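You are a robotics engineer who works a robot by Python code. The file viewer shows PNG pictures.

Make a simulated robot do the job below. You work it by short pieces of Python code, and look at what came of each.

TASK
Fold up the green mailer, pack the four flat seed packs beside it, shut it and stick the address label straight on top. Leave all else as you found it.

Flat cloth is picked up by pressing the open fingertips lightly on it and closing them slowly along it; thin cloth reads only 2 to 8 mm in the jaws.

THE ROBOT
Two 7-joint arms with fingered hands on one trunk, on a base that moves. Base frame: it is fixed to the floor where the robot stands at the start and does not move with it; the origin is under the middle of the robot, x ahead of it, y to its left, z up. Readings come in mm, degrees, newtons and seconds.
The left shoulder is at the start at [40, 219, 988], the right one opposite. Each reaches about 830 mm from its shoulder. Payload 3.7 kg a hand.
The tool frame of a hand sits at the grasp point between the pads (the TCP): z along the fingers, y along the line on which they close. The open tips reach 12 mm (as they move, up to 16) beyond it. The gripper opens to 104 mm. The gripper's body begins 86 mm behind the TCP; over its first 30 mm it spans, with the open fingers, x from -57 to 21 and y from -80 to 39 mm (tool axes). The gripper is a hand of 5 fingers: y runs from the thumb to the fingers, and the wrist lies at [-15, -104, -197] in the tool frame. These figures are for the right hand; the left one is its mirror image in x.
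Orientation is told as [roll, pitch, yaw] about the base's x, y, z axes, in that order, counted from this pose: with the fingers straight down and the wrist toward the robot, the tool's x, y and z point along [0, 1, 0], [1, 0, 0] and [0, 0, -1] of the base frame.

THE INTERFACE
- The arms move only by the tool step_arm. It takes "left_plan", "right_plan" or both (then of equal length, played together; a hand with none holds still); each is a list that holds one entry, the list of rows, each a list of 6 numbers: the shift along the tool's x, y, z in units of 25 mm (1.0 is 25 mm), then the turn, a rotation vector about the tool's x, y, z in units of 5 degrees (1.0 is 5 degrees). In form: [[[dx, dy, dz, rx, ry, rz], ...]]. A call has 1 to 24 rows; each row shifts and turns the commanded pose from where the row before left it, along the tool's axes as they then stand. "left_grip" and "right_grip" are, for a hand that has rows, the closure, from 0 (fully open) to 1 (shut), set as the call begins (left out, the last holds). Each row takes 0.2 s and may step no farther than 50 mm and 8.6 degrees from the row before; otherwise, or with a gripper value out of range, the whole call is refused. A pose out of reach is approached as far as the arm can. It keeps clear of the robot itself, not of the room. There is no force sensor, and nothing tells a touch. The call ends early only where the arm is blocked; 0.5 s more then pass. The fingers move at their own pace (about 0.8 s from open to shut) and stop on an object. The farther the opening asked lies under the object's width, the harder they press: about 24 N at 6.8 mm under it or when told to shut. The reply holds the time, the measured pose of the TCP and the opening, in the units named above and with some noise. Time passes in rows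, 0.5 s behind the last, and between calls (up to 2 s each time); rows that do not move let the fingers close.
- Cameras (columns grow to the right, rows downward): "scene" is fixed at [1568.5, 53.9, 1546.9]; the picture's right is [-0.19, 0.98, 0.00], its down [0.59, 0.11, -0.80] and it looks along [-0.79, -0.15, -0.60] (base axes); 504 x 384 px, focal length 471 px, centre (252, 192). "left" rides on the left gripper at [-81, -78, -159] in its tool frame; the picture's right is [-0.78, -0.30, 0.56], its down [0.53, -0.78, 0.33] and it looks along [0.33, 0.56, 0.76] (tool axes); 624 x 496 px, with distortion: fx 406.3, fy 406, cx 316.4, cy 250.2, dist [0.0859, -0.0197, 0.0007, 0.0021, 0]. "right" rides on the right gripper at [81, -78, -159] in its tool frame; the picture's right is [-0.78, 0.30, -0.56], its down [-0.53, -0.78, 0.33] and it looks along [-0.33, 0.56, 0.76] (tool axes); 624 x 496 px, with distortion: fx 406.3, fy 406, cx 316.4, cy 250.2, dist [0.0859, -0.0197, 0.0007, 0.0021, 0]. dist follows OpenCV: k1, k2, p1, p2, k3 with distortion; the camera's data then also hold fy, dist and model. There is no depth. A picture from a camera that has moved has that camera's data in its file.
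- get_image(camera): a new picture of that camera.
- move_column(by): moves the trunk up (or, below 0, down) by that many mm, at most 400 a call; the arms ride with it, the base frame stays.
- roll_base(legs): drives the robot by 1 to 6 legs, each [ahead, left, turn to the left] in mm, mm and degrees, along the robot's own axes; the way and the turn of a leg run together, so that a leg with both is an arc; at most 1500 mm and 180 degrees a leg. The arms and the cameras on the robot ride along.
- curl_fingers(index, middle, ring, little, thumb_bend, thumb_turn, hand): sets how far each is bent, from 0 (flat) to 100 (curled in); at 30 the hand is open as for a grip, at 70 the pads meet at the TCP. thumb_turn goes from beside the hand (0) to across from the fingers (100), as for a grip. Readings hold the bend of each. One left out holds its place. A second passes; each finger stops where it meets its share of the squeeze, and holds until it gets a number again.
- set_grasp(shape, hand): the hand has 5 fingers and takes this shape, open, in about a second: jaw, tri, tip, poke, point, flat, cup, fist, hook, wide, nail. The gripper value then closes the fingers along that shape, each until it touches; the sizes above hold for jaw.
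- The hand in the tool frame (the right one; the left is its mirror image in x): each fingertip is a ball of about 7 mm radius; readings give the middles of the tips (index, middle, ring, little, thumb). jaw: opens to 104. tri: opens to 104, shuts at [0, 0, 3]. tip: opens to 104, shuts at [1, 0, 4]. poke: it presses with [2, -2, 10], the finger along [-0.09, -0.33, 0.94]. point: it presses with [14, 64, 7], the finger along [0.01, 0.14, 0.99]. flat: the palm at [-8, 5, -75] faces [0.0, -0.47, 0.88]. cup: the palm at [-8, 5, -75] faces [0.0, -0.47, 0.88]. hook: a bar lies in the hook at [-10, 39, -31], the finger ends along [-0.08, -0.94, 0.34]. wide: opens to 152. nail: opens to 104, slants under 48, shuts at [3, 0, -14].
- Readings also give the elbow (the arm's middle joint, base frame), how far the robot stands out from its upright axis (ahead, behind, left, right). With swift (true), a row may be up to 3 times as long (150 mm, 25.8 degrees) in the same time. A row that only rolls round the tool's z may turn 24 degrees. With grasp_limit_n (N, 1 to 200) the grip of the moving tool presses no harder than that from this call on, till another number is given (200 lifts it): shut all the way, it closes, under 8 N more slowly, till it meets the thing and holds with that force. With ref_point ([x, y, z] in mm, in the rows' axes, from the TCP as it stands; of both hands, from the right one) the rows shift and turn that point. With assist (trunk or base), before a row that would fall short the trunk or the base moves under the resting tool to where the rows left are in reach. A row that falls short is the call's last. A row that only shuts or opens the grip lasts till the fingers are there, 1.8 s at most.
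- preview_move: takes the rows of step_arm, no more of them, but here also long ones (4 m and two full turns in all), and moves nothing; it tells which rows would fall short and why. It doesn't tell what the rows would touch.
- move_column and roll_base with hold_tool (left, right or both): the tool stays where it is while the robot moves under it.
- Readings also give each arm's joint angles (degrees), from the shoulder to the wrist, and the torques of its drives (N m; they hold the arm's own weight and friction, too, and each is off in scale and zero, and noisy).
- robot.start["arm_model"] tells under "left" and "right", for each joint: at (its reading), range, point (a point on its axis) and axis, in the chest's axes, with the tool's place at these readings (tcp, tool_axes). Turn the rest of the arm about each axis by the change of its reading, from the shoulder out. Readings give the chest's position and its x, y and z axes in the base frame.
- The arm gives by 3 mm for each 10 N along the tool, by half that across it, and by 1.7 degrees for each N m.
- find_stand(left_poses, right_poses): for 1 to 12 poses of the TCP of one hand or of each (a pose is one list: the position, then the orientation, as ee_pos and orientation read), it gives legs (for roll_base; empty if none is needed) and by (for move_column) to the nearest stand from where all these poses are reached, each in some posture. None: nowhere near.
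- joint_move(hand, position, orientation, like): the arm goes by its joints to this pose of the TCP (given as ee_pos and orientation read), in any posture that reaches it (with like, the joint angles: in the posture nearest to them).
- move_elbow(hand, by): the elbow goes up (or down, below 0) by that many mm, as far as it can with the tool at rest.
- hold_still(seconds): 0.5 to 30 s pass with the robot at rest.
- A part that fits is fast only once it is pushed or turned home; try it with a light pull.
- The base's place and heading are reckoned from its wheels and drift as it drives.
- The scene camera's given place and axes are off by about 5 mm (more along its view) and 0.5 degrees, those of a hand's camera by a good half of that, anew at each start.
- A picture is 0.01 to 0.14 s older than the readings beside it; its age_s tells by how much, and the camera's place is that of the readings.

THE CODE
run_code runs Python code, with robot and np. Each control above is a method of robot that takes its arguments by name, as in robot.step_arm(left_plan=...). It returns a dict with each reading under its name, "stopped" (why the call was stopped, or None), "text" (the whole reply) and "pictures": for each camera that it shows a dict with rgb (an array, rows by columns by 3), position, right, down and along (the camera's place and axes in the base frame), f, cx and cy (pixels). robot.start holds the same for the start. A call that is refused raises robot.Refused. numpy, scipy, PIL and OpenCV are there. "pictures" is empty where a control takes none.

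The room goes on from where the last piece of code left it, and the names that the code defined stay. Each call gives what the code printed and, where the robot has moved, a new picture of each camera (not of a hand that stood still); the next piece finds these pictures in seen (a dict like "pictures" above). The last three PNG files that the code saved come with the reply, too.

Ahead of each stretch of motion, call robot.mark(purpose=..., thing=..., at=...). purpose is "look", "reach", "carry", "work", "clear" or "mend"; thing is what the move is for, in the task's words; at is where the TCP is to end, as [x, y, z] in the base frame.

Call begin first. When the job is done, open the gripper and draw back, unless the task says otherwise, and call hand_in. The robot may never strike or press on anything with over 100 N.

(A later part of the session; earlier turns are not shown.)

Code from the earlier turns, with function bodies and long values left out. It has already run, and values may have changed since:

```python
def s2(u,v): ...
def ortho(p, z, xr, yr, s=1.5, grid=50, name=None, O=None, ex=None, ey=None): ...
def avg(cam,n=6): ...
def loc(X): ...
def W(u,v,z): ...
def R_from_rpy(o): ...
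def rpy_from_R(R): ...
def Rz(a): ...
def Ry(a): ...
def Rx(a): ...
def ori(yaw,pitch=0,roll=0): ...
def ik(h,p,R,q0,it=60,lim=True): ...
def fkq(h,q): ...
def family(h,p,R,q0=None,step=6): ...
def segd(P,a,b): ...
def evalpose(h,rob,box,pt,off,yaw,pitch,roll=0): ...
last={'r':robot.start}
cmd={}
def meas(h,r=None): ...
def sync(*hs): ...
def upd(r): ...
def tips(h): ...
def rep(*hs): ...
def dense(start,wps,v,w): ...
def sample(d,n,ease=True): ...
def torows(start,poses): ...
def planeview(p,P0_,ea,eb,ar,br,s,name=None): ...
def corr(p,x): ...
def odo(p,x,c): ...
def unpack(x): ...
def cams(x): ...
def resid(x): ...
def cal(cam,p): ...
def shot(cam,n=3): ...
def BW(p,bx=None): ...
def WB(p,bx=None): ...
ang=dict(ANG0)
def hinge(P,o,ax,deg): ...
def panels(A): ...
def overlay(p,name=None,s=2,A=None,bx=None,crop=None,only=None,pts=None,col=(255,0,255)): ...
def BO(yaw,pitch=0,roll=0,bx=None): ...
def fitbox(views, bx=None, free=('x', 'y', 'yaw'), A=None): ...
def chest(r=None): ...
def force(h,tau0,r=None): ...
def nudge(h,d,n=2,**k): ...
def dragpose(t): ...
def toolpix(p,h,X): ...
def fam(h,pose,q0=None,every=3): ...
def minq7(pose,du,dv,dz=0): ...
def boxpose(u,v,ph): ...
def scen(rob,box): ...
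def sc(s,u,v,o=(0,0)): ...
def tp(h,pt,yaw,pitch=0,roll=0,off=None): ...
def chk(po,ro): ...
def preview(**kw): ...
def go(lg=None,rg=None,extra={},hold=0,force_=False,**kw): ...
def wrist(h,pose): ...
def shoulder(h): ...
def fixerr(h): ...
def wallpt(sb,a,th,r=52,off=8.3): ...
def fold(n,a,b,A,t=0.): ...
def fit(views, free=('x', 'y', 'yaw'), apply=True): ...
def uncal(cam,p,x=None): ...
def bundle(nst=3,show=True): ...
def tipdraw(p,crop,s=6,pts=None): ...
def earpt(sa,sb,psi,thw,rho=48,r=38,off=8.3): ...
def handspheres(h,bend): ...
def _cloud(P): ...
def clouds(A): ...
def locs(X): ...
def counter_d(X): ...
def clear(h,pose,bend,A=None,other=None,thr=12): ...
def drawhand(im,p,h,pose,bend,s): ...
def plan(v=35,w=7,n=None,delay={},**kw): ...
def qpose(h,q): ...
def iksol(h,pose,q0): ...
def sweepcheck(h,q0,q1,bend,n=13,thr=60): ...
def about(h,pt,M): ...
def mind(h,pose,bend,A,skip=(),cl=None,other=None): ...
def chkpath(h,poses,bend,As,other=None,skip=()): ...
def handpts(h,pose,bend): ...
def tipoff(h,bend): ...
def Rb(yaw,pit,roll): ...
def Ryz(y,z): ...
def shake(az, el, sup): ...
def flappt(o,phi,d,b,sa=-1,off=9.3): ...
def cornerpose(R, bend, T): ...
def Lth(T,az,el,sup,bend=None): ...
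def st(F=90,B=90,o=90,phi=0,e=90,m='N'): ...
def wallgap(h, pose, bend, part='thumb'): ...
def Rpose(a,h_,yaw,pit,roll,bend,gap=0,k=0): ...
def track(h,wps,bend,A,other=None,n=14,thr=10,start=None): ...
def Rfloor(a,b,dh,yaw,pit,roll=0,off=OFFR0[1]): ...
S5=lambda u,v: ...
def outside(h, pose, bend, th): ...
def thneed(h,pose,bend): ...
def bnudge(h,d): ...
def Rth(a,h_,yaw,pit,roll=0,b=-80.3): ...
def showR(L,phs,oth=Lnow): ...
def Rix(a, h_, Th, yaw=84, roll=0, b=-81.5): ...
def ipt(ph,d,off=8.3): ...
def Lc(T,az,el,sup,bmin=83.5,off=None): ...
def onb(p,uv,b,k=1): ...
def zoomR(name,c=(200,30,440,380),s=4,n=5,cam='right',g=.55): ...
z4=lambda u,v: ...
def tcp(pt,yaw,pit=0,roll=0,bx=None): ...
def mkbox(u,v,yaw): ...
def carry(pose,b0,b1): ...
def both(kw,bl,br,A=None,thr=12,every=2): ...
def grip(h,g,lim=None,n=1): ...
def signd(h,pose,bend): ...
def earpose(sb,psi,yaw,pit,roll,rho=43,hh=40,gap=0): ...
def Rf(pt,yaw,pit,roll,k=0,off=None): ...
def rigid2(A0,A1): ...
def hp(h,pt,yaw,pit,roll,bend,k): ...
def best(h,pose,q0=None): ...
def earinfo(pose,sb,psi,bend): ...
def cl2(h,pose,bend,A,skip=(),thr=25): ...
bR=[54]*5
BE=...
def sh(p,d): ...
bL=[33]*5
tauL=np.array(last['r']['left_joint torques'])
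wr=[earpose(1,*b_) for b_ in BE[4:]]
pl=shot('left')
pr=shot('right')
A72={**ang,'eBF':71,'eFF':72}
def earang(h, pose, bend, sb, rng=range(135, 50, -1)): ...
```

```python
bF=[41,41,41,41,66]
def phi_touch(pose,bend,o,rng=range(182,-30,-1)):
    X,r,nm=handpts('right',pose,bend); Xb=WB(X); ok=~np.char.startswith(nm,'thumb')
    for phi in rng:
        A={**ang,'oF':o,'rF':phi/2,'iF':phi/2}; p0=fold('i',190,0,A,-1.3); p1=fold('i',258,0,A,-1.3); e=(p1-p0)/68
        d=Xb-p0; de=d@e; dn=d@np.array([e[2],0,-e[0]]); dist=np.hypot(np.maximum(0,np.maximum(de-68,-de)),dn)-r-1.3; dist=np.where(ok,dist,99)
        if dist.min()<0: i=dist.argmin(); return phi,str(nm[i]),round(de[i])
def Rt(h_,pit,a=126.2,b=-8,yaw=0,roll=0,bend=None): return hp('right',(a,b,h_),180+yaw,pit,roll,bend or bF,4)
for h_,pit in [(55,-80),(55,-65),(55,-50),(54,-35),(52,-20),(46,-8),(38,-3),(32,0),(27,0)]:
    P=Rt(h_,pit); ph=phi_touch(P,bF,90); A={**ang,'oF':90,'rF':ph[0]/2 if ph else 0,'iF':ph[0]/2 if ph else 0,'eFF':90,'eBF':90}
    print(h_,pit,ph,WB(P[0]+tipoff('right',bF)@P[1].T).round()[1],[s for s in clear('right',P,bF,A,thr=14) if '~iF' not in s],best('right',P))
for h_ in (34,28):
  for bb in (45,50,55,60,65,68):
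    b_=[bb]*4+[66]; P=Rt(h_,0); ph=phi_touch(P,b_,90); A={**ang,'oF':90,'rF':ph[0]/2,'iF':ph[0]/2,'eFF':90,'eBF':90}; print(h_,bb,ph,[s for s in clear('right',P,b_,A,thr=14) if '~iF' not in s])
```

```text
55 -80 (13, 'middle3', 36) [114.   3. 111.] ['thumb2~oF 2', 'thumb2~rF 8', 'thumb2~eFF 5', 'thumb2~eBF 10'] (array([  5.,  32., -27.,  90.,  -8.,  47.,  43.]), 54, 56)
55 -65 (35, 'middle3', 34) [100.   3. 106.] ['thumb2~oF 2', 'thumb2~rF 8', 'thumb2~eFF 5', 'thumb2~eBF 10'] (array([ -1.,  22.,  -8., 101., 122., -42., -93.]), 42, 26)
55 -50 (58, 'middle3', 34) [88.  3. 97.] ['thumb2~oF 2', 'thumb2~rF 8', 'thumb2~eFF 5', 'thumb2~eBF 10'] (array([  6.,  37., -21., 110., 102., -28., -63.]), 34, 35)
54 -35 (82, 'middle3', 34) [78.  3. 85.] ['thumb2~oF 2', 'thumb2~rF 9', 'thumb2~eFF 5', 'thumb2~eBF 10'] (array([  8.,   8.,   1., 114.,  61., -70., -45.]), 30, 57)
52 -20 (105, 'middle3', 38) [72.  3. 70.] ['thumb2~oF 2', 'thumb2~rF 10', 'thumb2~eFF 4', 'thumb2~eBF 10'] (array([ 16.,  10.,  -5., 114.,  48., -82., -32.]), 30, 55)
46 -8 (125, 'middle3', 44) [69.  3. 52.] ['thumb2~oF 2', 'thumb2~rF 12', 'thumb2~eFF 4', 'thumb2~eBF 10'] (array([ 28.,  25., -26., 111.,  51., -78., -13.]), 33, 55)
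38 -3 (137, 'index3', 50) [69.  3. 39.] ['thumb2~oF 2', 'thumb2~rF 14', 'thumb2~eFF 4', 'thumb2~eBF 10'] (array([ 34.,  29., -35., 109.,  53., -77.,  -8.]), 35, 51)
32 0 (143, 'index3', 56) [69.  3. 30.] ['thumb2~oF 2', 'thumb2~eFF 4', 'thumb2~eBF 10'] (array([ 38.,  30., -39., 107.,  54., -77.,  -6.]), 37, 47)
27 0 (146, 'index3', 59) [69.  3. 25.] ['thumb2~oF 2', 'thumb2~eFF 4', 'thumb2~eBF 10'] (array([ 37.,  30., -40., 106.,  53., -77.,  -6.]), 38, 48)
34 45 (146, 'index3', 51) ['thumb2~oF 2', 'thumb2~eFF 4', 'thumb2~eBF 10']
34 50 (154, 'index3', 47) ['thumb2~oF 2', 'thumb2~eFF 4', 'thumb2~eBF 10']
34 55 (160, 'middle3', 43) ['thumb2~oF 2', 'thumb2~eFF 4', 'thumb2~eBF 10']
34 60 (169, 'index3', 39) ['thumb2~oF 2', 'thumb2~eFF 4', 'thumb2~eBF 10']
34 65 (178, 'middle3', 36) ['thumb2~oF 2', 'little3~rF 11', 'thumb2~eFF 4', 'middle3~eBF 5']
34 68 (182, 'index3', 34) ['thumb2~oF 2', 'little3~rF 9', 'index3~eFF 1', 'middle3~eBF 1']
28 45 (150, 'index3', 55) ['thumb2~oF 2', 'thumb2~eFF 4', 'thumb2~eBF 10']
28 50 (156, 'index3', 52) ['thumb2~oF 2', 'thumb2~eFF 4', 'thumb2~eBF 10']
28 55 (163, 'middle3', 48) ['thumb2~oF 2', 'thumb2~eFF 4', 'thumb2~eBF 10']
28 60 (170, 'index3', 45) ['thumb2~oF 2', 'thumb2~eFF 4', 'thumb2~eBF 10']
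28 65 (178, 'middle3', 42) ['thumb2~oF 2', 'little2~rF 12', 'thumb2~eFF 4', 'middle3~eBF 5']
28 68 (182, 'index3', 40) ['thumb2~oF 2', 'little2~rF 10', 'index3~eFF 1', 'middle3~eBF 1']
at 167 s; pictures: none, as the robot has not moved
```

```python
def Rm_(pt,pit,yaw=0,roll=0,bend=None): return hp('right',pt,180+yaw,pit,roll,bend or bF,1)
b41=[41]*5
r1=[Rm_((178,24,44),-16,-8,-6,bR)]
r2=[Rm_((240,14,52),-36,2,0,b41),Rm_((286,6,18),-54,8,0,b41),Rm_((282,4,-22),-60,8,0,b41),Rm_((241,4,-24),-60,8,0,b41)]
print('R1'); track('right',r1,bR,A72,n=5,thr=10)
print('R2'); track('right',r2,b41,A72,n=12,thr=14,start=r1[0])
b27=[27]*5
SW=hp('left',(43,-11,7),2,-13,11,b27,4)
l2=[sh(cmd['left'],(4,4,50)),(BW((-55,-2,112)),BO(6,-6,14)),(BW((60,-2,108)),BO(3,-12,12)),sh(SW,(4,0,48)),sh(SW,(0,0,5))]
print('L',WB(SW[0])); track('left',l2,b27,A72,n=16,thr=12)
print(WB(SW[0]+tipoff('left',b27)@SW[1].T).round())
for bb in (40,50,60,70): b1=[bb]*4+[27]; print(bb,earang('left',SW,b1,-1),earang('left',SW,b1,1),[[s for s in clear('left',SW,b1,{**A72,'oF':th,'eBF':130,'eFF':130},thr=20) if 'oF' in s] for th in (45,55,62)])
def o_touch(pose,bend):
    X,r,nm=handpts('right',pose,bend); Xb=WB(X)
    for o in range(95,-20,-1):
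        t=np.radians(o); d=Xb-[115,0,-1.3]; de=d[:,0]*np.cos(t)+d[:,2]*np.sin(t); dn=d[:,0]*np.sin(t)-d[:,2]*np.cos(t)
        dist=np.hypot(np.maximum(0,np.maximum(de-142,-de)),dn)-r-1.3
        if dist.min()<0: i=dist.argmin(); return o,str(nm[i]),round(de[i])
def lift(th,pit=-62,rho=122,off=10,yaw=8):
    t=np.radians(th); return Rm_((115+rho*np.cos(t)+off*np.sin(t),4,rho*np.sin(t)-off*np.cos(t)),pit,yaw)
for th in (-8,0,15,30,45,55,70,80):
    P=lift(th); print(th,o_touch(P,bF),[s for s in clear('right',P,bF,A72,thr=30) if 'counter' in s or 'sign' in s],WB(P[0]+tipoff('right',bF)@P[1].T).round()[4])
```

```text
R1
[133.   2.  39.] ['little3~eBF -2']
[153.   4.  40.] ['index3~eFF 8', 'ring2~eBF -8']
[173.   6.  40.] ['index2~eFF 4', 'index3~eBF -2']
[193.   8.  41.] []
[204.   9.  42.] []
R2
[214.   8.  41.] []
[233.   8.  40.] []
[250.   7.  38.] []
[266.   6.  34.] []
[280.   4.  30.] []
[295.   3.  22.] []
[309.   1.   9.] []
[317.  -1.  -7.] []
[316.  -1. -32.] []
[310.  -3. -57.] []
[287.  -4. -59.] ['ring3~iF 7']
[269.  -3. -59.] ['ring2~iF -4']
L [103.6  -9.   21.8]
[-99. -12.  19.] ['index3~base 8', 'index3~counter 10']
[-98. -10.  42.] []
[-95.  -8.  63.] []
[-84.  -6.  87.] []
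[-68.  -3. 106.] []
[-51.  -2. 112.] []
[-31.  -0. 112.] []
[ -7.   0. 111.] []
[ 18.   0. 110.] []
[ 42.  -1. 109.] []
[ 63.  -2. 108.] []
[85. -5. 98.] []
[104.  -8.  81.] []
[108.  -9.  62.] []
[106.  -9.  39.] []
[104.  -9.  27.] ['thumb2~base 4', 'thumb2~counter 7']
[[165. -13.  35.]
 [165.   4.  38.]
 [163.  20.  45.]
 [155.  31.  64.]
 [ 43. -11.   7.]]
40 (66, np.str_('index2'), 61, 57) (67, np.str_('little3'), 50, 63) [['index3~oF -6'], ['middle2~oF -9'], ['index2~oF -8']]
50 (75, np.str_('index3'), 65, 21) (79, np.str_('little3'), 46, 58) [['index3~oF -6'], ['index3~oF -6'], ['index2~oF -8']]
60 (86, np.str_('index3'), 61, 20) (93, np.str_('little3'), 43, 46) [['index3~oF 0'], ['index3~oF -3'], ['index3~oF -6']]
70 (98, np.str_('index3'), 59, 18) (107, np.str_('little3'), 43, 43) [['index3~oF 8'], ['index2~oF 4'], ['index2~oF -0']]
-8 (1, 'middle2', 146) [] [264.  -3. -76.]
0 (7, 'ring2', 144) [] [267.  -3. -59.]
15 (19, 'ring2', 141) [] [265.  -3. -28.]
30 (32, 'ring2', 143) [] [256.  -3.   3.]
45 (45, 'middle2', 143) [] [238.  -3.  30.]
55 (55, 'ring3', 126) [] [223.  -3.  45.]
70 (69, 'ring3', 126) [] [196.  -3.  62.]
80 (79, 'middle3', 123) [] [176.  -3.  69.]
at 167 s; pictures: none, as the robot has not moved
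```

```python
r1=[Rm_((140,32,38),-8,-13,-11,bR),Rm_((182,27,44),-17,-7,-6,bR)]
track('right',r1,bR,A72,n=6,thr=10)
robot.mark(purpose='clear',thing='green mailer',at=[float(x) for x in r1[-1][0]])
go(right=r1,v=30)
rep(); ang['eBF']=71
pl=shot('left'); pr=shot('right'); overlay(pl,'l.png'); overlay(pr,'r.png')
```

```text
[134.   6.  38.] ['little3~eBF -5']
[154.  12.  38.] ['middle3~eBF -7']
[172.  15.  38.] ['index2~eBF -7']
[187.  15.  39.] ['index2~eBF 9']
[202.  14.  40.] []
[208.  12.  41.] []
left P [629.9 170.5 875.3] err [-1.   0.6  4.6] [-0.8  0.9 -0.5] gap 95.5 bend [32.0, 32.0, 34.0, 34.0, 34.0, 98.0] 
   q [63.1, 14.8, -49.8, 46.2, 86.2, -83.1, -103.3] elbow [486.2, 474.2, 1073.8]
right P [360.   22.3 905.8] err [-0.6  1.2  1.4] [-0.3  0.  -0.3] gap 42.0 bend [54.0, 54.0, 54.0, 54.0, 55.0, 100.0] 
   q [4.3, 37.3, -9.8, 125.9, 50.7, -62.5, -16.4] elbow [-60.8, -11.5, 947.1]
t 168.8 chest [68.2, 381.4, 1200.4] base [66.9, 381.3, -29.1]
at 169 s; pictures: scene, right, l.png, r.png
```

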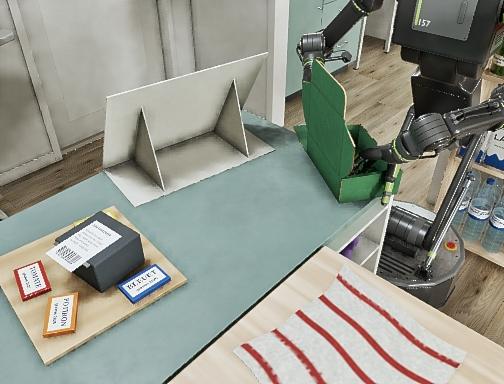

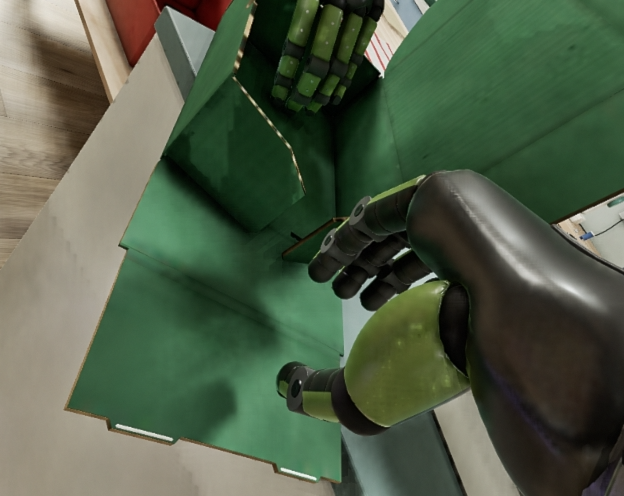

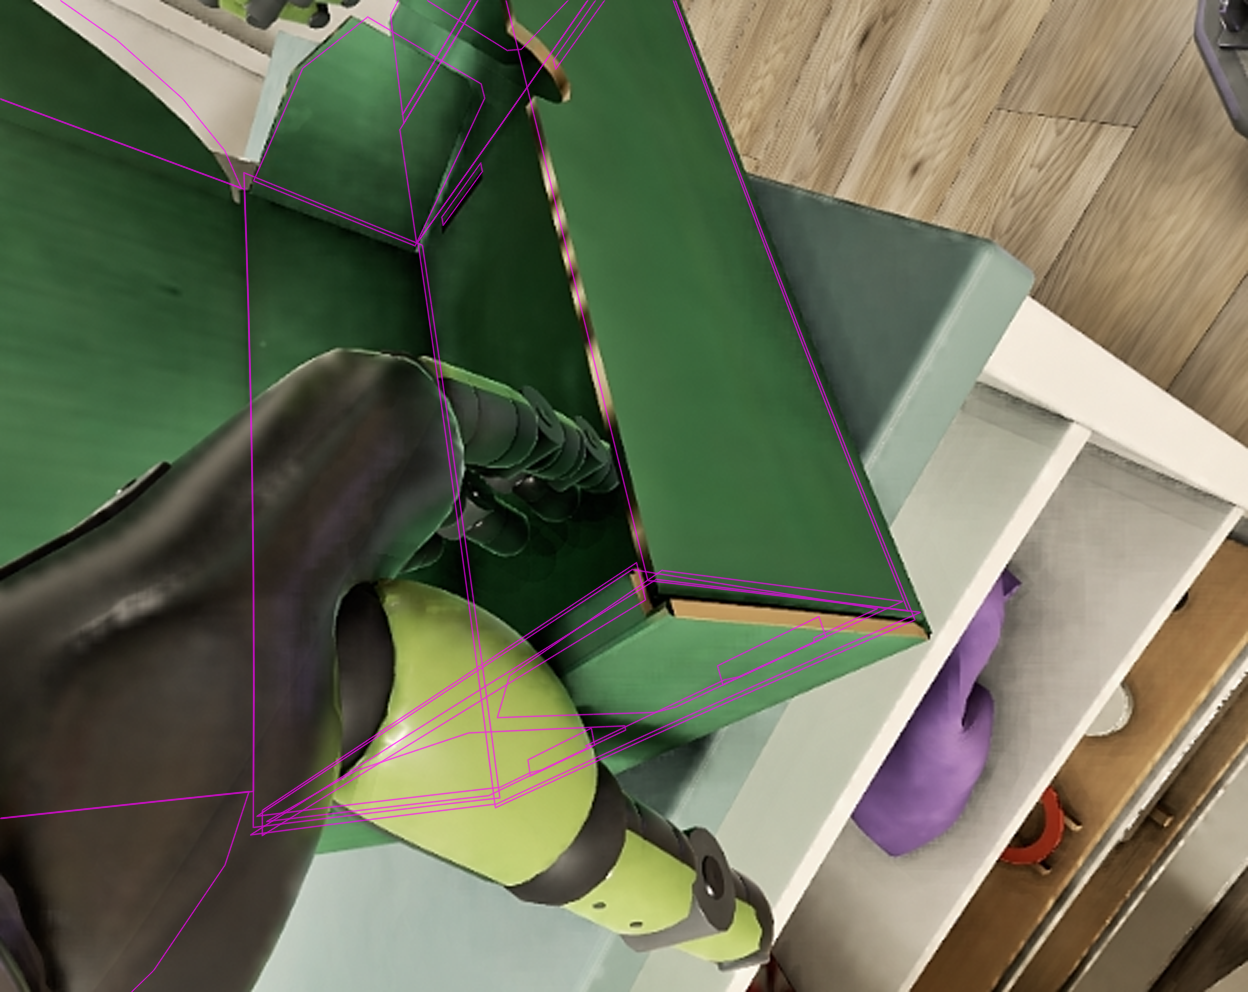

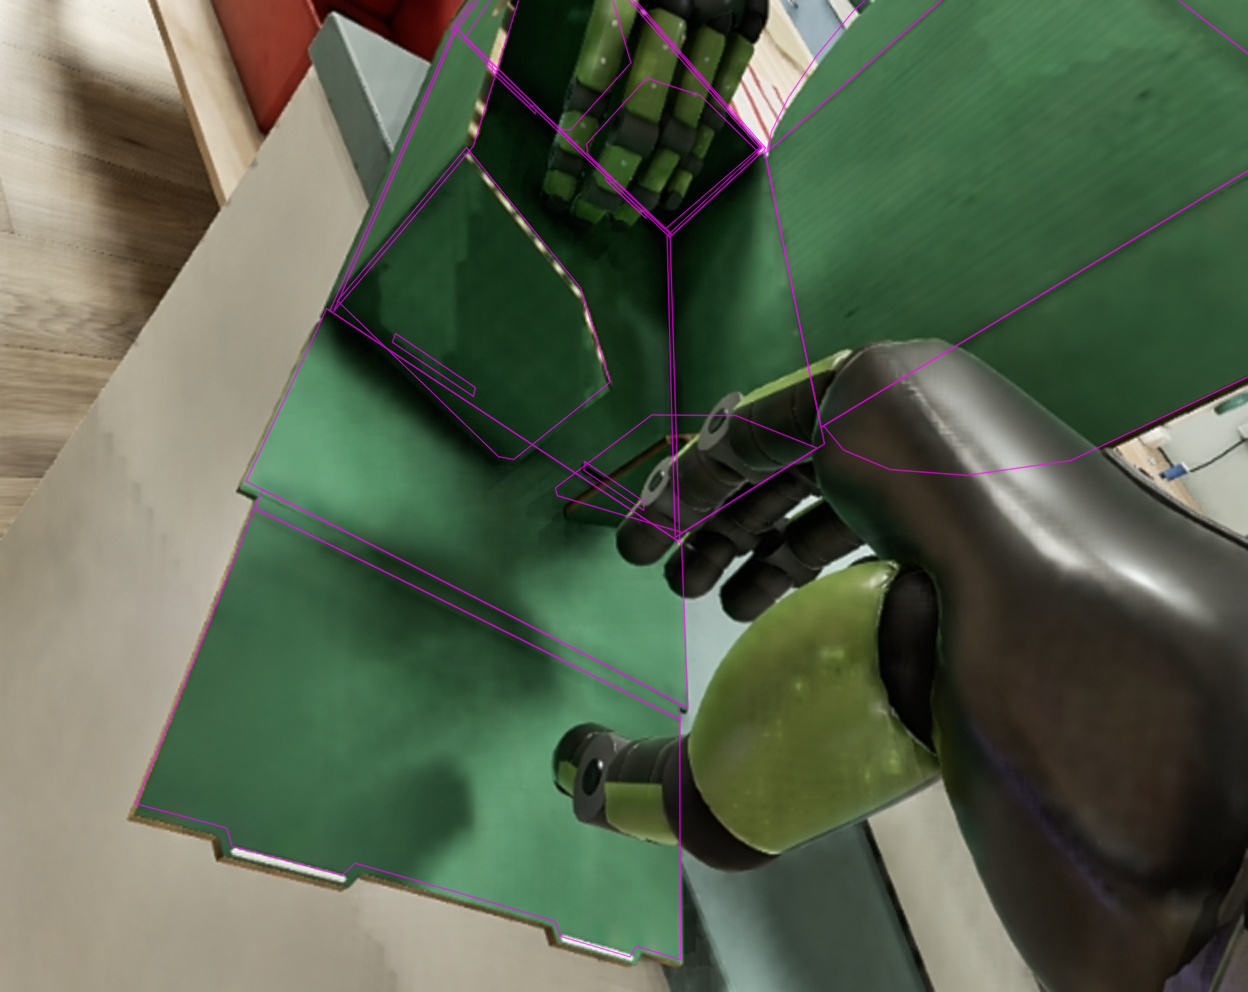

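```python
fit([(pr,[('e',180.8,124,s2(668,437)),('e',179,77,s2(566,514))]),(pl,[('e',180.8,124,s2(352,17))])],free=('eBF',))
A72={**ang}
tb=(42,-11,7); SW=hp('left',tb,2,-12,9,b27,4)
print(WB(SW[0]+tipoff('left',b27)@SW[1].T).round(),clear('left',SW,b27,A72,thr=12),best('left',SW))
for bb in (35,45,55,62,66): b1=[bb]*4+[27]; print(bb,earang('left',SW,b1,-1),earang('left',SW,b1,1))
b1=[65,64,63,52,27]
for pp in (-12,-20,-28,-34,-40):
    Q=hp('left',tb,2,pp,9,b27,4)
    th=next((t for t in range(20,92) if [s for s in clear('left',Q,b1,{**A72,'oF':t,'eBF':130,'eFF':130},thr=3) if 'oF' in s or 'iF' in s or 'rF' in s]),92)
    print(pp,earang('left',Q,b1,-1),earang('left',Q,b1,1),'flap max',th,[s for s in clear('left',Q,b1,{**A72,'eBF':90,'eFF':90},thr=16) if 'FF' not in s and 'BF' not in s],best('left',Q))
```

```text
res [-4.5  0.7 -3.7  0.6  4.6 -3.8]
{'eBF': 64.8} local [-190.2   30.6] -127.0
[[165. -13.  33.]
 [165.   4.  35.]
 [163.  20.  42.]
 [155.  32.  61.]
 [ 42. -11.   7.]] ['thumb2~base -0', 'index1~eFF 7', 'ring2~eBF 8', 'thumb2~counter 2'] (array([ 74.,  10., -89.,  58., 128., -65., -94.]), 33, 35)
35 (64, np.str_('index2'), 66, 51) (63, np.str_('ring2'), 67, 54)
45 (71, np.str_('index3'), 67, 22) (73, np.str_('little3'), 47, 57)
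55 (81, np.str_('index3'), 62, 19) (85, np.str_('little3'), 43, 45)
62 (90, np.str_('index3'), 60, 18) (96, np.str_('little3'), 42, 43)
66 (94, np.str_('index3'), 59, 18) (102, np.str_('little3'), 42, 42)
-12 (93, np.str_('index3'), 59, 18) (93, np.str_('ring3'), 54, 27) flap max 49 ['thumb2~base -0', 'index3~oF 11', 'thumb2~counter 2'] (array([ 74.,  10., -89.,  58., 128., -65., -94.]), 33, 35)
-20 (95, np.str_('index3'), 59, 28) (97, np.str_('ring3'), 54, 38) flap max 66 ['thumb2~base -0', 'thumb2~counter 2'] (array([ 69.,  10., -82.,  53., 130., -71., -98.]), 33, 34)
-28 (99, np.str_('index3'), 59, 38) (102, np.str_('ring3'), 55, 48) flap max 76 ['thumb2~base -0', 'thumb2~counter 2'] (array([  66.,    9.,  -75.,   47.,  132.,  -77., -102.]), 32, 33)
-34 (102, np.str_('index3'), 59, 45) (107, np.str_('ring3'), 55, 55) flap max 83 ['thumb2~base -0', 'thumb2~counter 2'] (array([  64.,    7.,  -70.,   41.,  133.,  -83., -105.]), 30, 31)
-40 (106, np.str_('index3'), 60, 52) (109, np.str_('ring3'), 57, 61) flap max 89 ['thumb2~base -0', 'wrist~oN 10', 'wrist~rN 10', 'wrist~iN 11', 'thumb2~counter 2'] (array([  63.,    5.,  -68.,   33.,  137.,  -88., -109.]), 27, 31)
at 169 s; pictures: none, as the robot has not moved
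```

```python
sync('right')
r2=[Rm_((240,16,52),-36,4,0,b41),Rm_((286,6,18),-56,10,0,b41),Rm_((282,4,-28),-66,12,0,b41)]
l2=[sh(cmd['left'],(3,3,52)),(BW((-58,-2,112)),BO(6,-6,14)),(BW((55,-3,106)),BO(3,-11,11)),sh(SW,(3,0,50))]
track('right',r2,b41,A72,n=8,thr=14); track('left',l2,bL,A72,n=10,thr=12)
kw=dict(left=l2,right=r2,v=38)
if preview(**kw):
    robot.mark(purpose='reach',thing='green mailer',at=[float(x) for x in l2[-1][0]])
    go(rg=0.28,**kw); rep()
    pl=shot('left'); pr=shot('right'); overlay(pl,'l.png'); overlay(pr,'r.png')
    print('L tips',WB(tips('left')).round(1)); print('R tips',WB(tips('right')).round(1))
```

```text
[222.  11.  42.] []
[247.  10.  39.] []
[269.   9.  34.] []
[288.   6.  27.] []
[306.   3.  12.] []
[316.   0. -10.] []
[313.  -1. -44.] []
[307.  -2. -66.] []
[-99. -12.  25.] ['index3~base 10']
[-97. -10.  56.] []
[-85.  -6.  89.] []
[-61.  -2. 112.] []
[-33.  -0. 112.] []
[  1.  -0. 110.] []
[ 36.  -2. 108.] []
[ 67.  -4. 103.] []
[93. -7. 83.] []
[106.  -9.  71.] []
rows 9 ['every row is in reach']
left P [445.2  83.  931.8] err [ 0.3  0.8 -2.2] [ 0.1  0.  -0.2] gap 95.7 bend [34.0, 33.0, 34.0, 34.0, 34.0, 98.0] 
   q [59.8, 5.7, -51.7, 64.3, 93.7, -85.8, -80.3] elbow [462.5, 431.5, 1050.5]
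right P [264.8 -10.4 794.5] err [ 0.4 -3.6 -2.8] [ 0.1 -0.3  0.3] gap 75.8 bend [41.0, 41.0, 41.0, 41.0, 40.0, 99.0] 
   q [-3.9, 24.0, 10.8, 64.5, 130.0, -92.0, -113.0] elbow [-67.6, 53.7, 908.9]
t 171.2 chest [68.6, 379.7, 1197.4] base [66.9, 381.3, -29.1]
L tips [[157.  -13.4  73.4]
 [159.1   3.6  77.8]
 [157.3  19.2  83.6]
 [151.8  30.8 102.7]
 [ 51.  -10.4  53.7]]
R tips [[ 288.3   -8.4  -29.3]
 [ 284.8    7.5  -29.1]
 [ 284.4   24.4  -27.6]
 [ 293.    43.   -19.8]
 [ 322.9    5.  -112.7]]
at 171 s; pictures: scene, right, left, l.png, r.png
```

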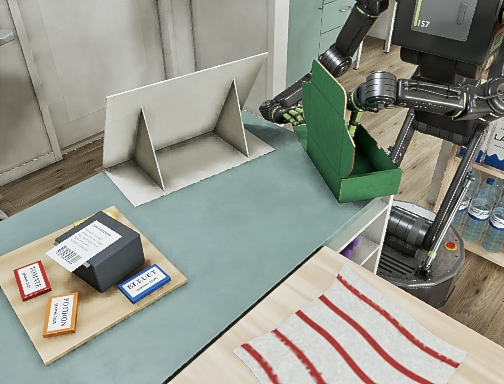

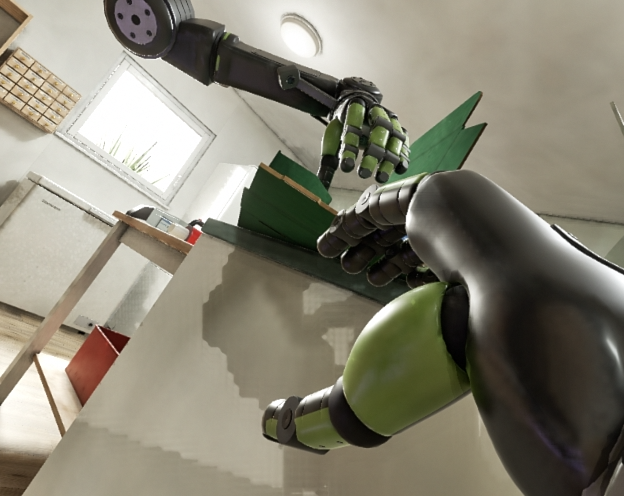

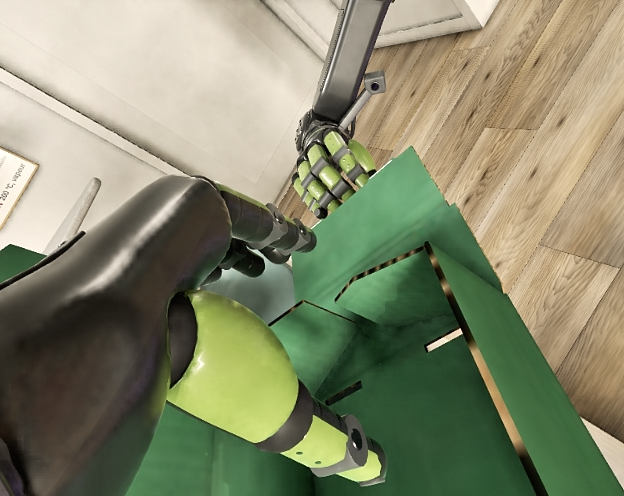

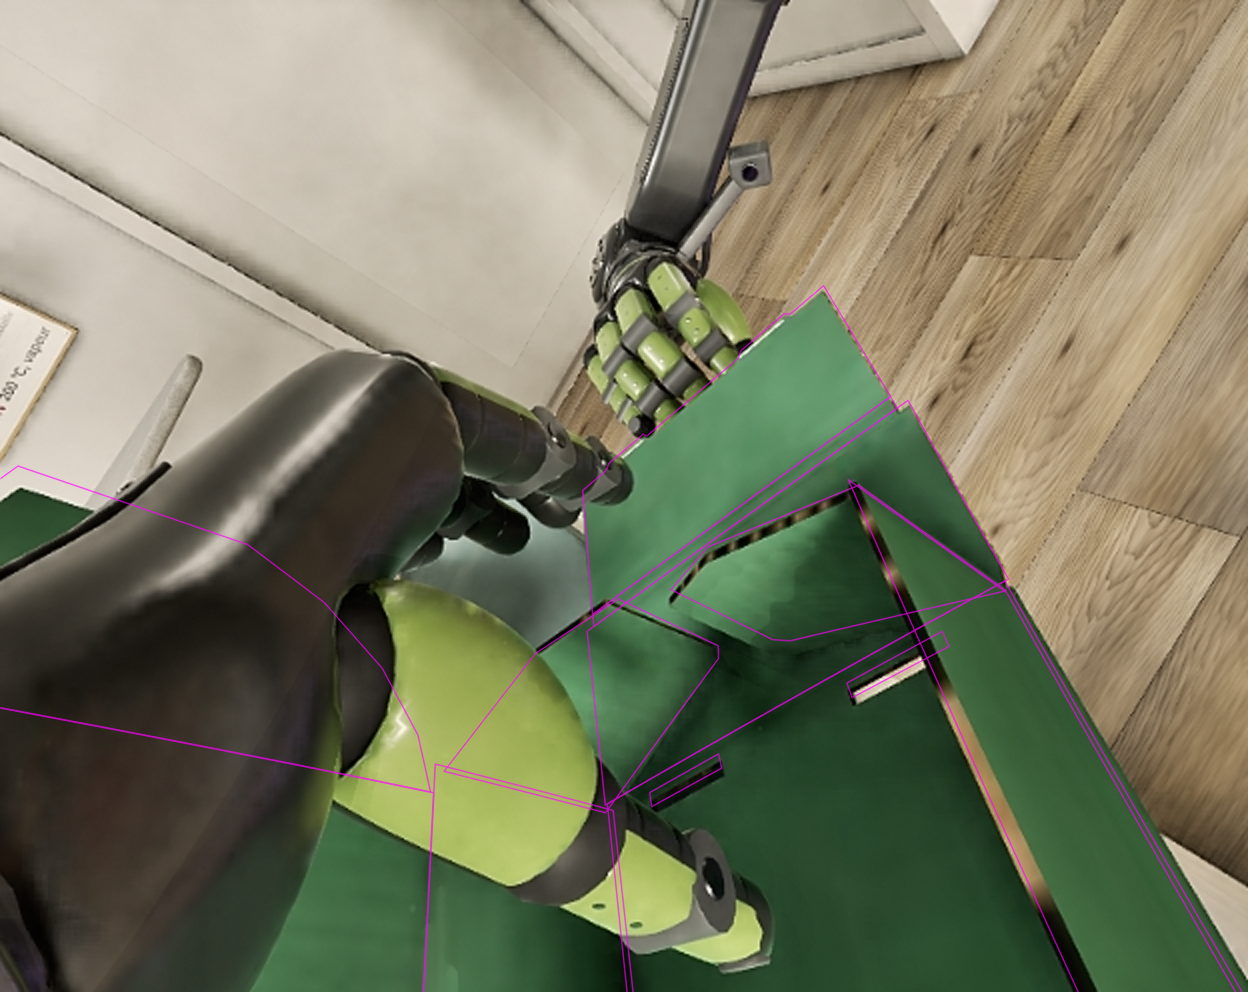

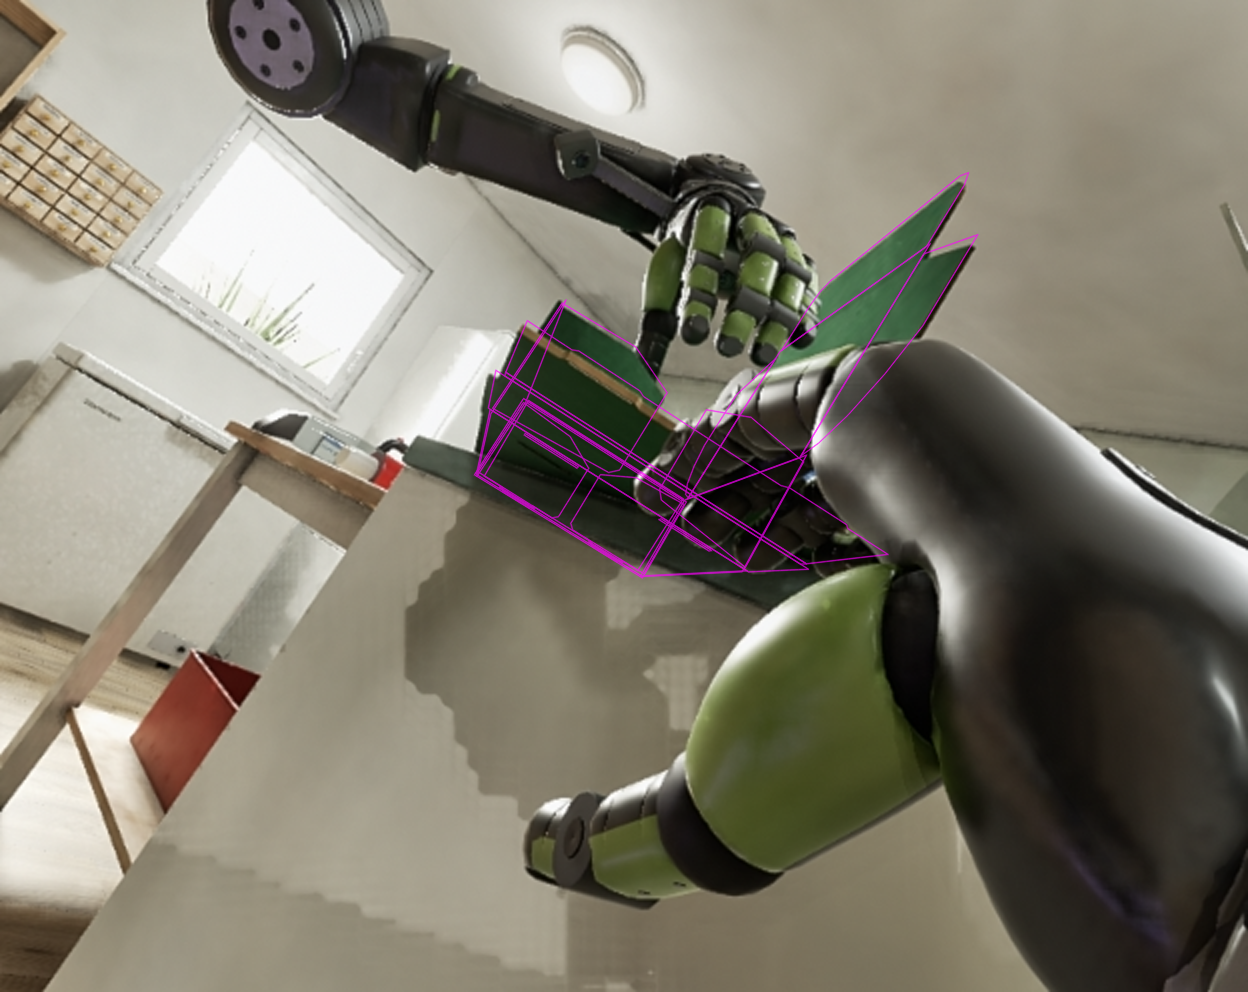

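```python
sync()
PIT,YAW=-66,12
U0=Rm_((242,4,-30),PIT,YAW,0,b41); print(clear('right',U0,b41,A72))
robot.mark(purpose='reach',thing='green mailer',at=[float(x) for x in SW[0]])
go(left=[sh(SW,(0,0,4))],right=[U0],v=16,lg=0.28)
tauL=np.array(last['r']['left_joint torques']); print('L tips',WB(tips('left')).round(1))
h0=WB(tips('left'))[4,2]
go(left=[bnudge('left',(0,0,-(h0-6.5)-4.5))],n=2)
rep(); print('L tips',WB(tips('left')).round(1),force('left',tauL))
pl=shot('left'); overlay(pl,'l.png')
```

```text
['ring2~iF 4']
L tips [[159.9 -12.7  30.7]
 [164.1   3.1  35.2]
 [163.   20.6  41.5]
 [153.2  31.2  61.5]
 [ 43.2 -11.1  10.5]]
left P [445.9  83.6 882.4] err [-1.7  0.2  2.8] [ 0.2 -0.4 -0.2] gap 105.6 bend [30.0, 29.0, 28.0, 27.0, 35.0, 97.0] 
   q [56.3, 4.7, -52.8, 59.7, 91.6, -83.3, -86.4] elbow [454.1, 429.7, 1033.3]
right P [301.6  10.  795.7] err [0.7 0.3 0.4] [0.1 0.1 0.1] gap 75.8 bend [41.0, 41.0, 41.0, 41.0, 40.0, 99.0] 
   q [-1.5, 21.3, 7.4, 65.6, 128.1, -87.3, -112.7] elbow [-49.3, 62.5, 903.1]
t 173.5 chest [68.6, 380.8, 1200.4] base [66.9, 381.3, -29.1]
L tips [[161.  -13.5  25.6]
 [165.2   2.3  30.1]
 [164.2  19.8  36.5]
 [155.7  31.6  57.4]
 [ 42.8  -9.9   6.8]] [-0.6  0.8  6.3]
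at 174 s; pictures: scene, right, left, l.png
```

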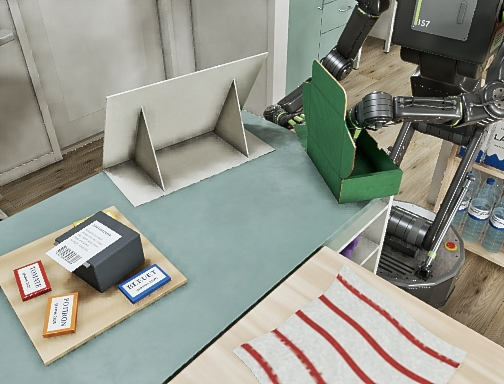

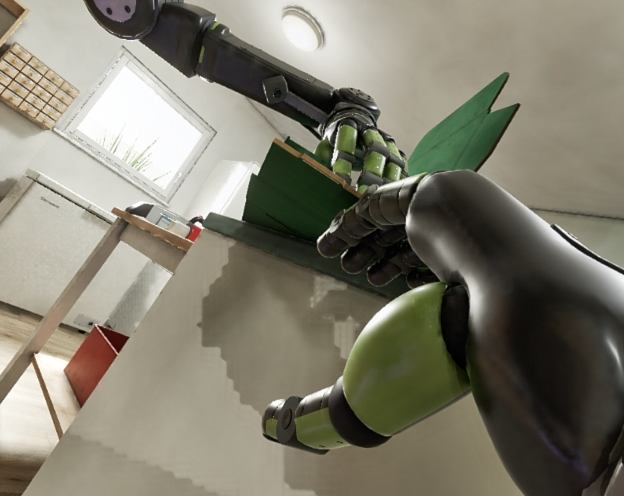

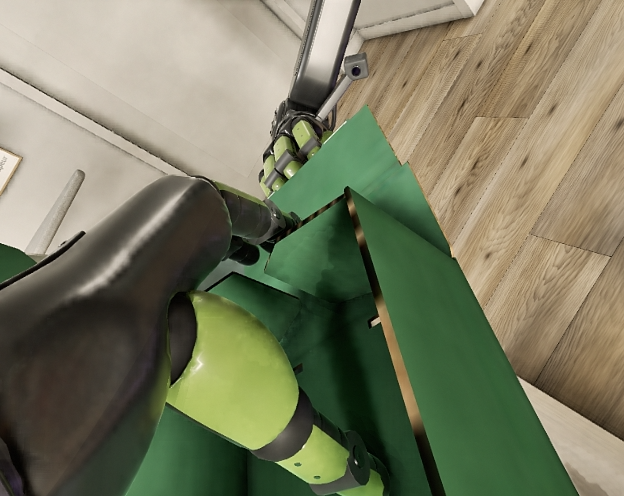

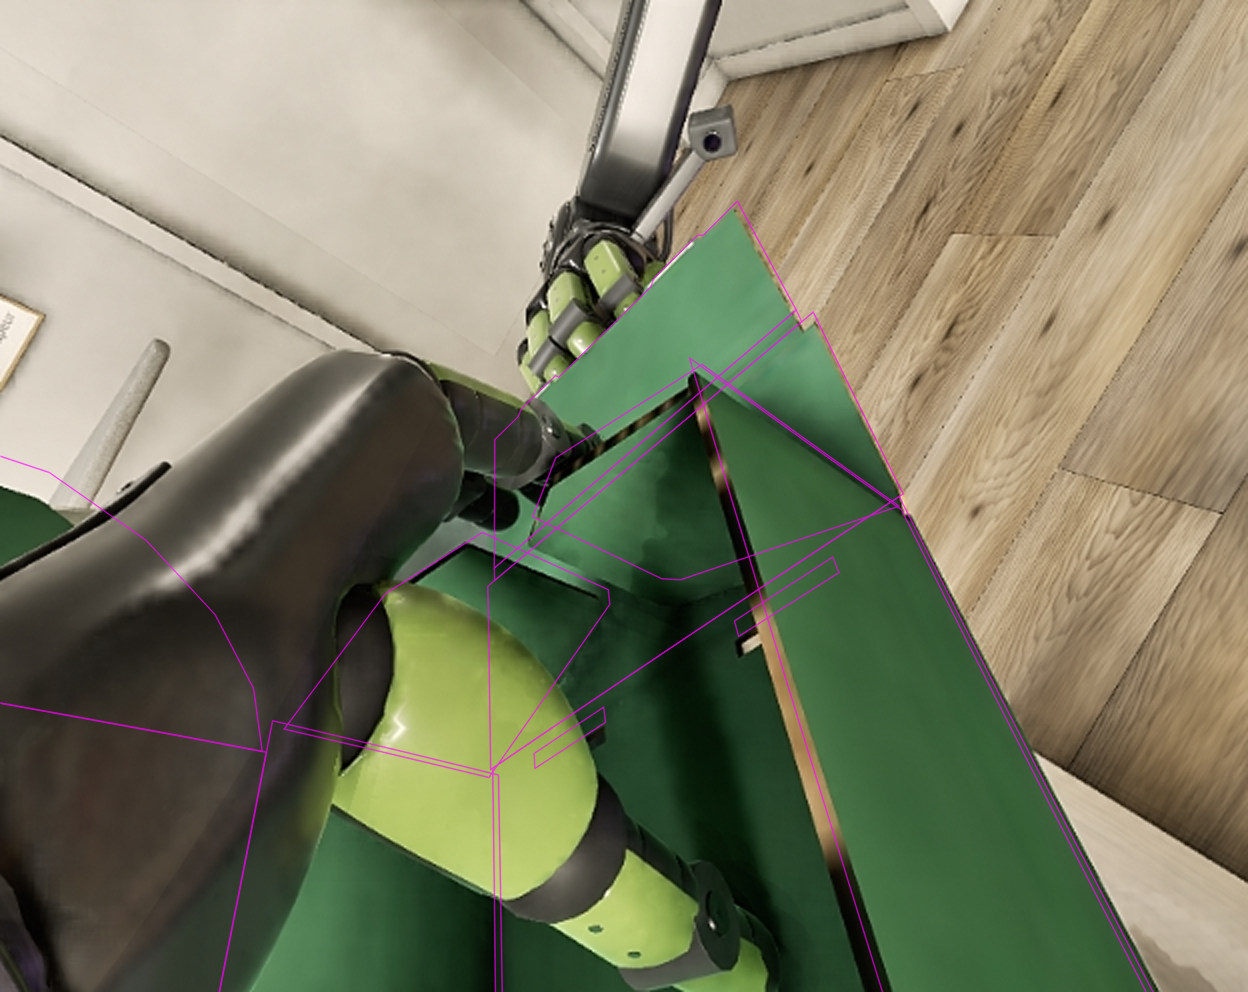

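```python
robot.mark(purpose='work',thing='green mailer',at=[float(x) for x in cmd['left'][0]])
upd(robot.curl_fingers(index=67,middle=66,ring=65,little=55,hand='left'))
rep('left'); print('L tips',WB(tips('left')).round(1),force('left',tauL))
ang['eFF']=ang['eBF']=95
pl=shot('left'); overlay(pl,'l.png')
```

```text
left P [447.7  83.1 882.9] err [ 0.1 -0.3  3.3] [ 0.4 -0.7 -0.2] gap 62.9 bend [62.0, 57.0, 61.0, 50.0, 38.0, 99.0] 
   q [56.4, 4.8, -52.9, 59.8, 91.4, -83.3, -86.4] elbow [453.3, 430.6, 1036.6]
t 174.8 chest [69.8, 379.8, 1199.9] base [66.9, 381.3, -29.1]
L tips [[119.6 -13.1  15.7]
 [125.7   2.8  19.7]
 [119.6  20.   26.9]
 [131.9  33.9  44.8]
 [ 41.8  -9.    7.7]] [1.7 1.  5.7]
at 175 s; pictures: scene, left, l.png
```

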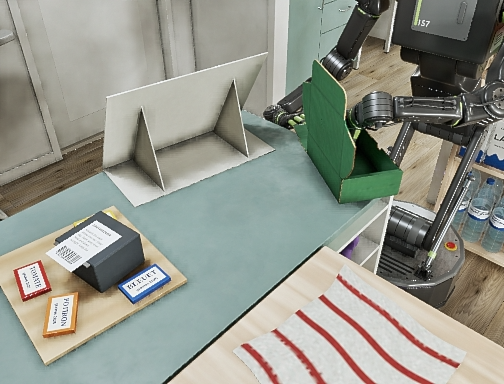

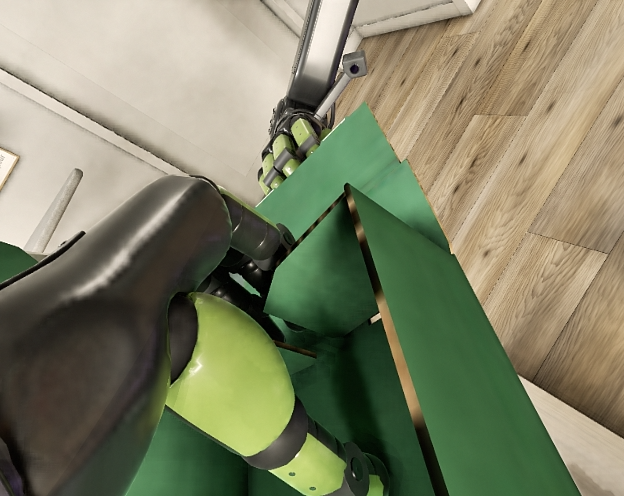

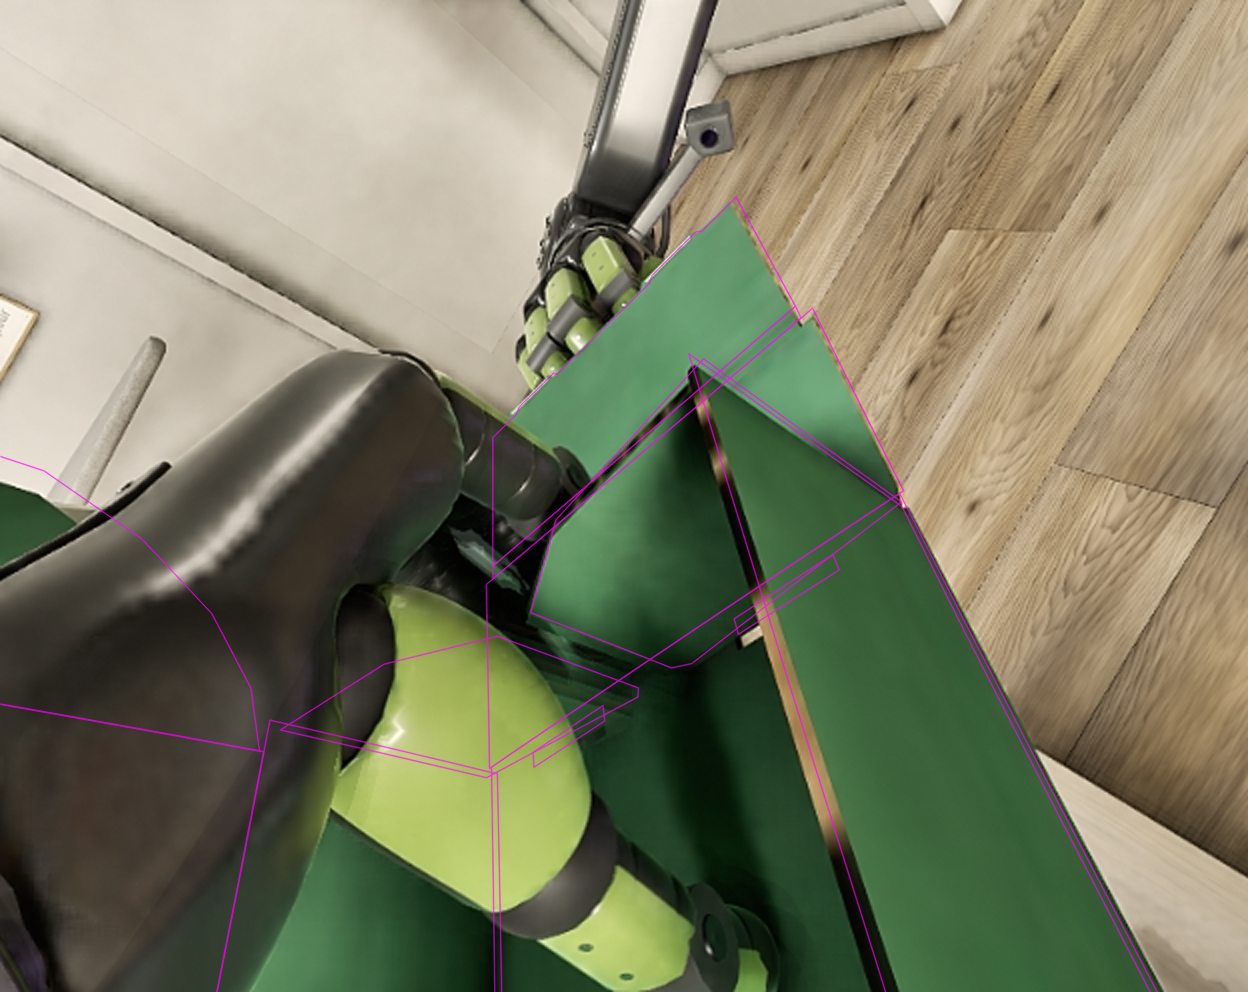

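```python
def lift(th,pit=-66,rho=123,off=10,yaw=12,bend=None):
    t=np.radians(th); return Rm_((115+rho*np.cos(t)+off*np.sin(t),4,rho*np.sin(t)-off*np.cos(t)),pit,yaw,0,bend or b41)
wr=[lift(t) for t in (-3,10,23,35)]
print([o_touch(p,b41) for p in wr])
robot.mark(purpose='work',thing='green mailer',at=[float(x) for x in wr[-1][0]])
go(right=wr,v=20)
rep(); print('L tips',WB(tips('left')).round(1),force('left',tauL))
ang['oF']=35
pl=shot('left'); pr=shot('right'); overlay(pl,'l.png'); overlay(pr,'r.png')
```

```text
[(4, 'ring2', 143), (14, 'ring2', 140), (26, 'ring2', 142), (36, 'ring2', 144)]
left P [447.4  82.9 882.7] err [-0.2 -0.5  3.1] [ 0.3 -0.6 -0.3] gap 59.0 bend [67.0, 66.0, 64.0, 55.0, 38.0, 100.0] 
   q [56.3, 4.8, -52.9, 59.7, 91.4, -83.3, -86.5] elbow [453.3, 430.6, 1036.6]
right P [320.4  21.4 888.3] err [0.8 3.3 0.7] [0.1 0.1 0.1] gap 76.0 bend [41.0, 41.0, 41.0, 41.0, 40.0, 99.0] 
   q [-5.9, 23.3, 8.8, 88.6, 128.4, -75.5, -97.2] elbow [-72.9, 63.1, 910.4]
t 177.6 chest [69.2, 380.1, 1201.3] base [66.9, 381.3, -29.1]
L tips [[115.5 -14.1  17.2]
 [116.2   3.9  20.4]
 [117.1  19.4  25.2]
 [127.3  32.9  43.5]
 [ 40.8  -9.4   8.2]] [1.2 0.8 5.3]
at 178 s; pictures: scene, right, l.png, r.png
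```

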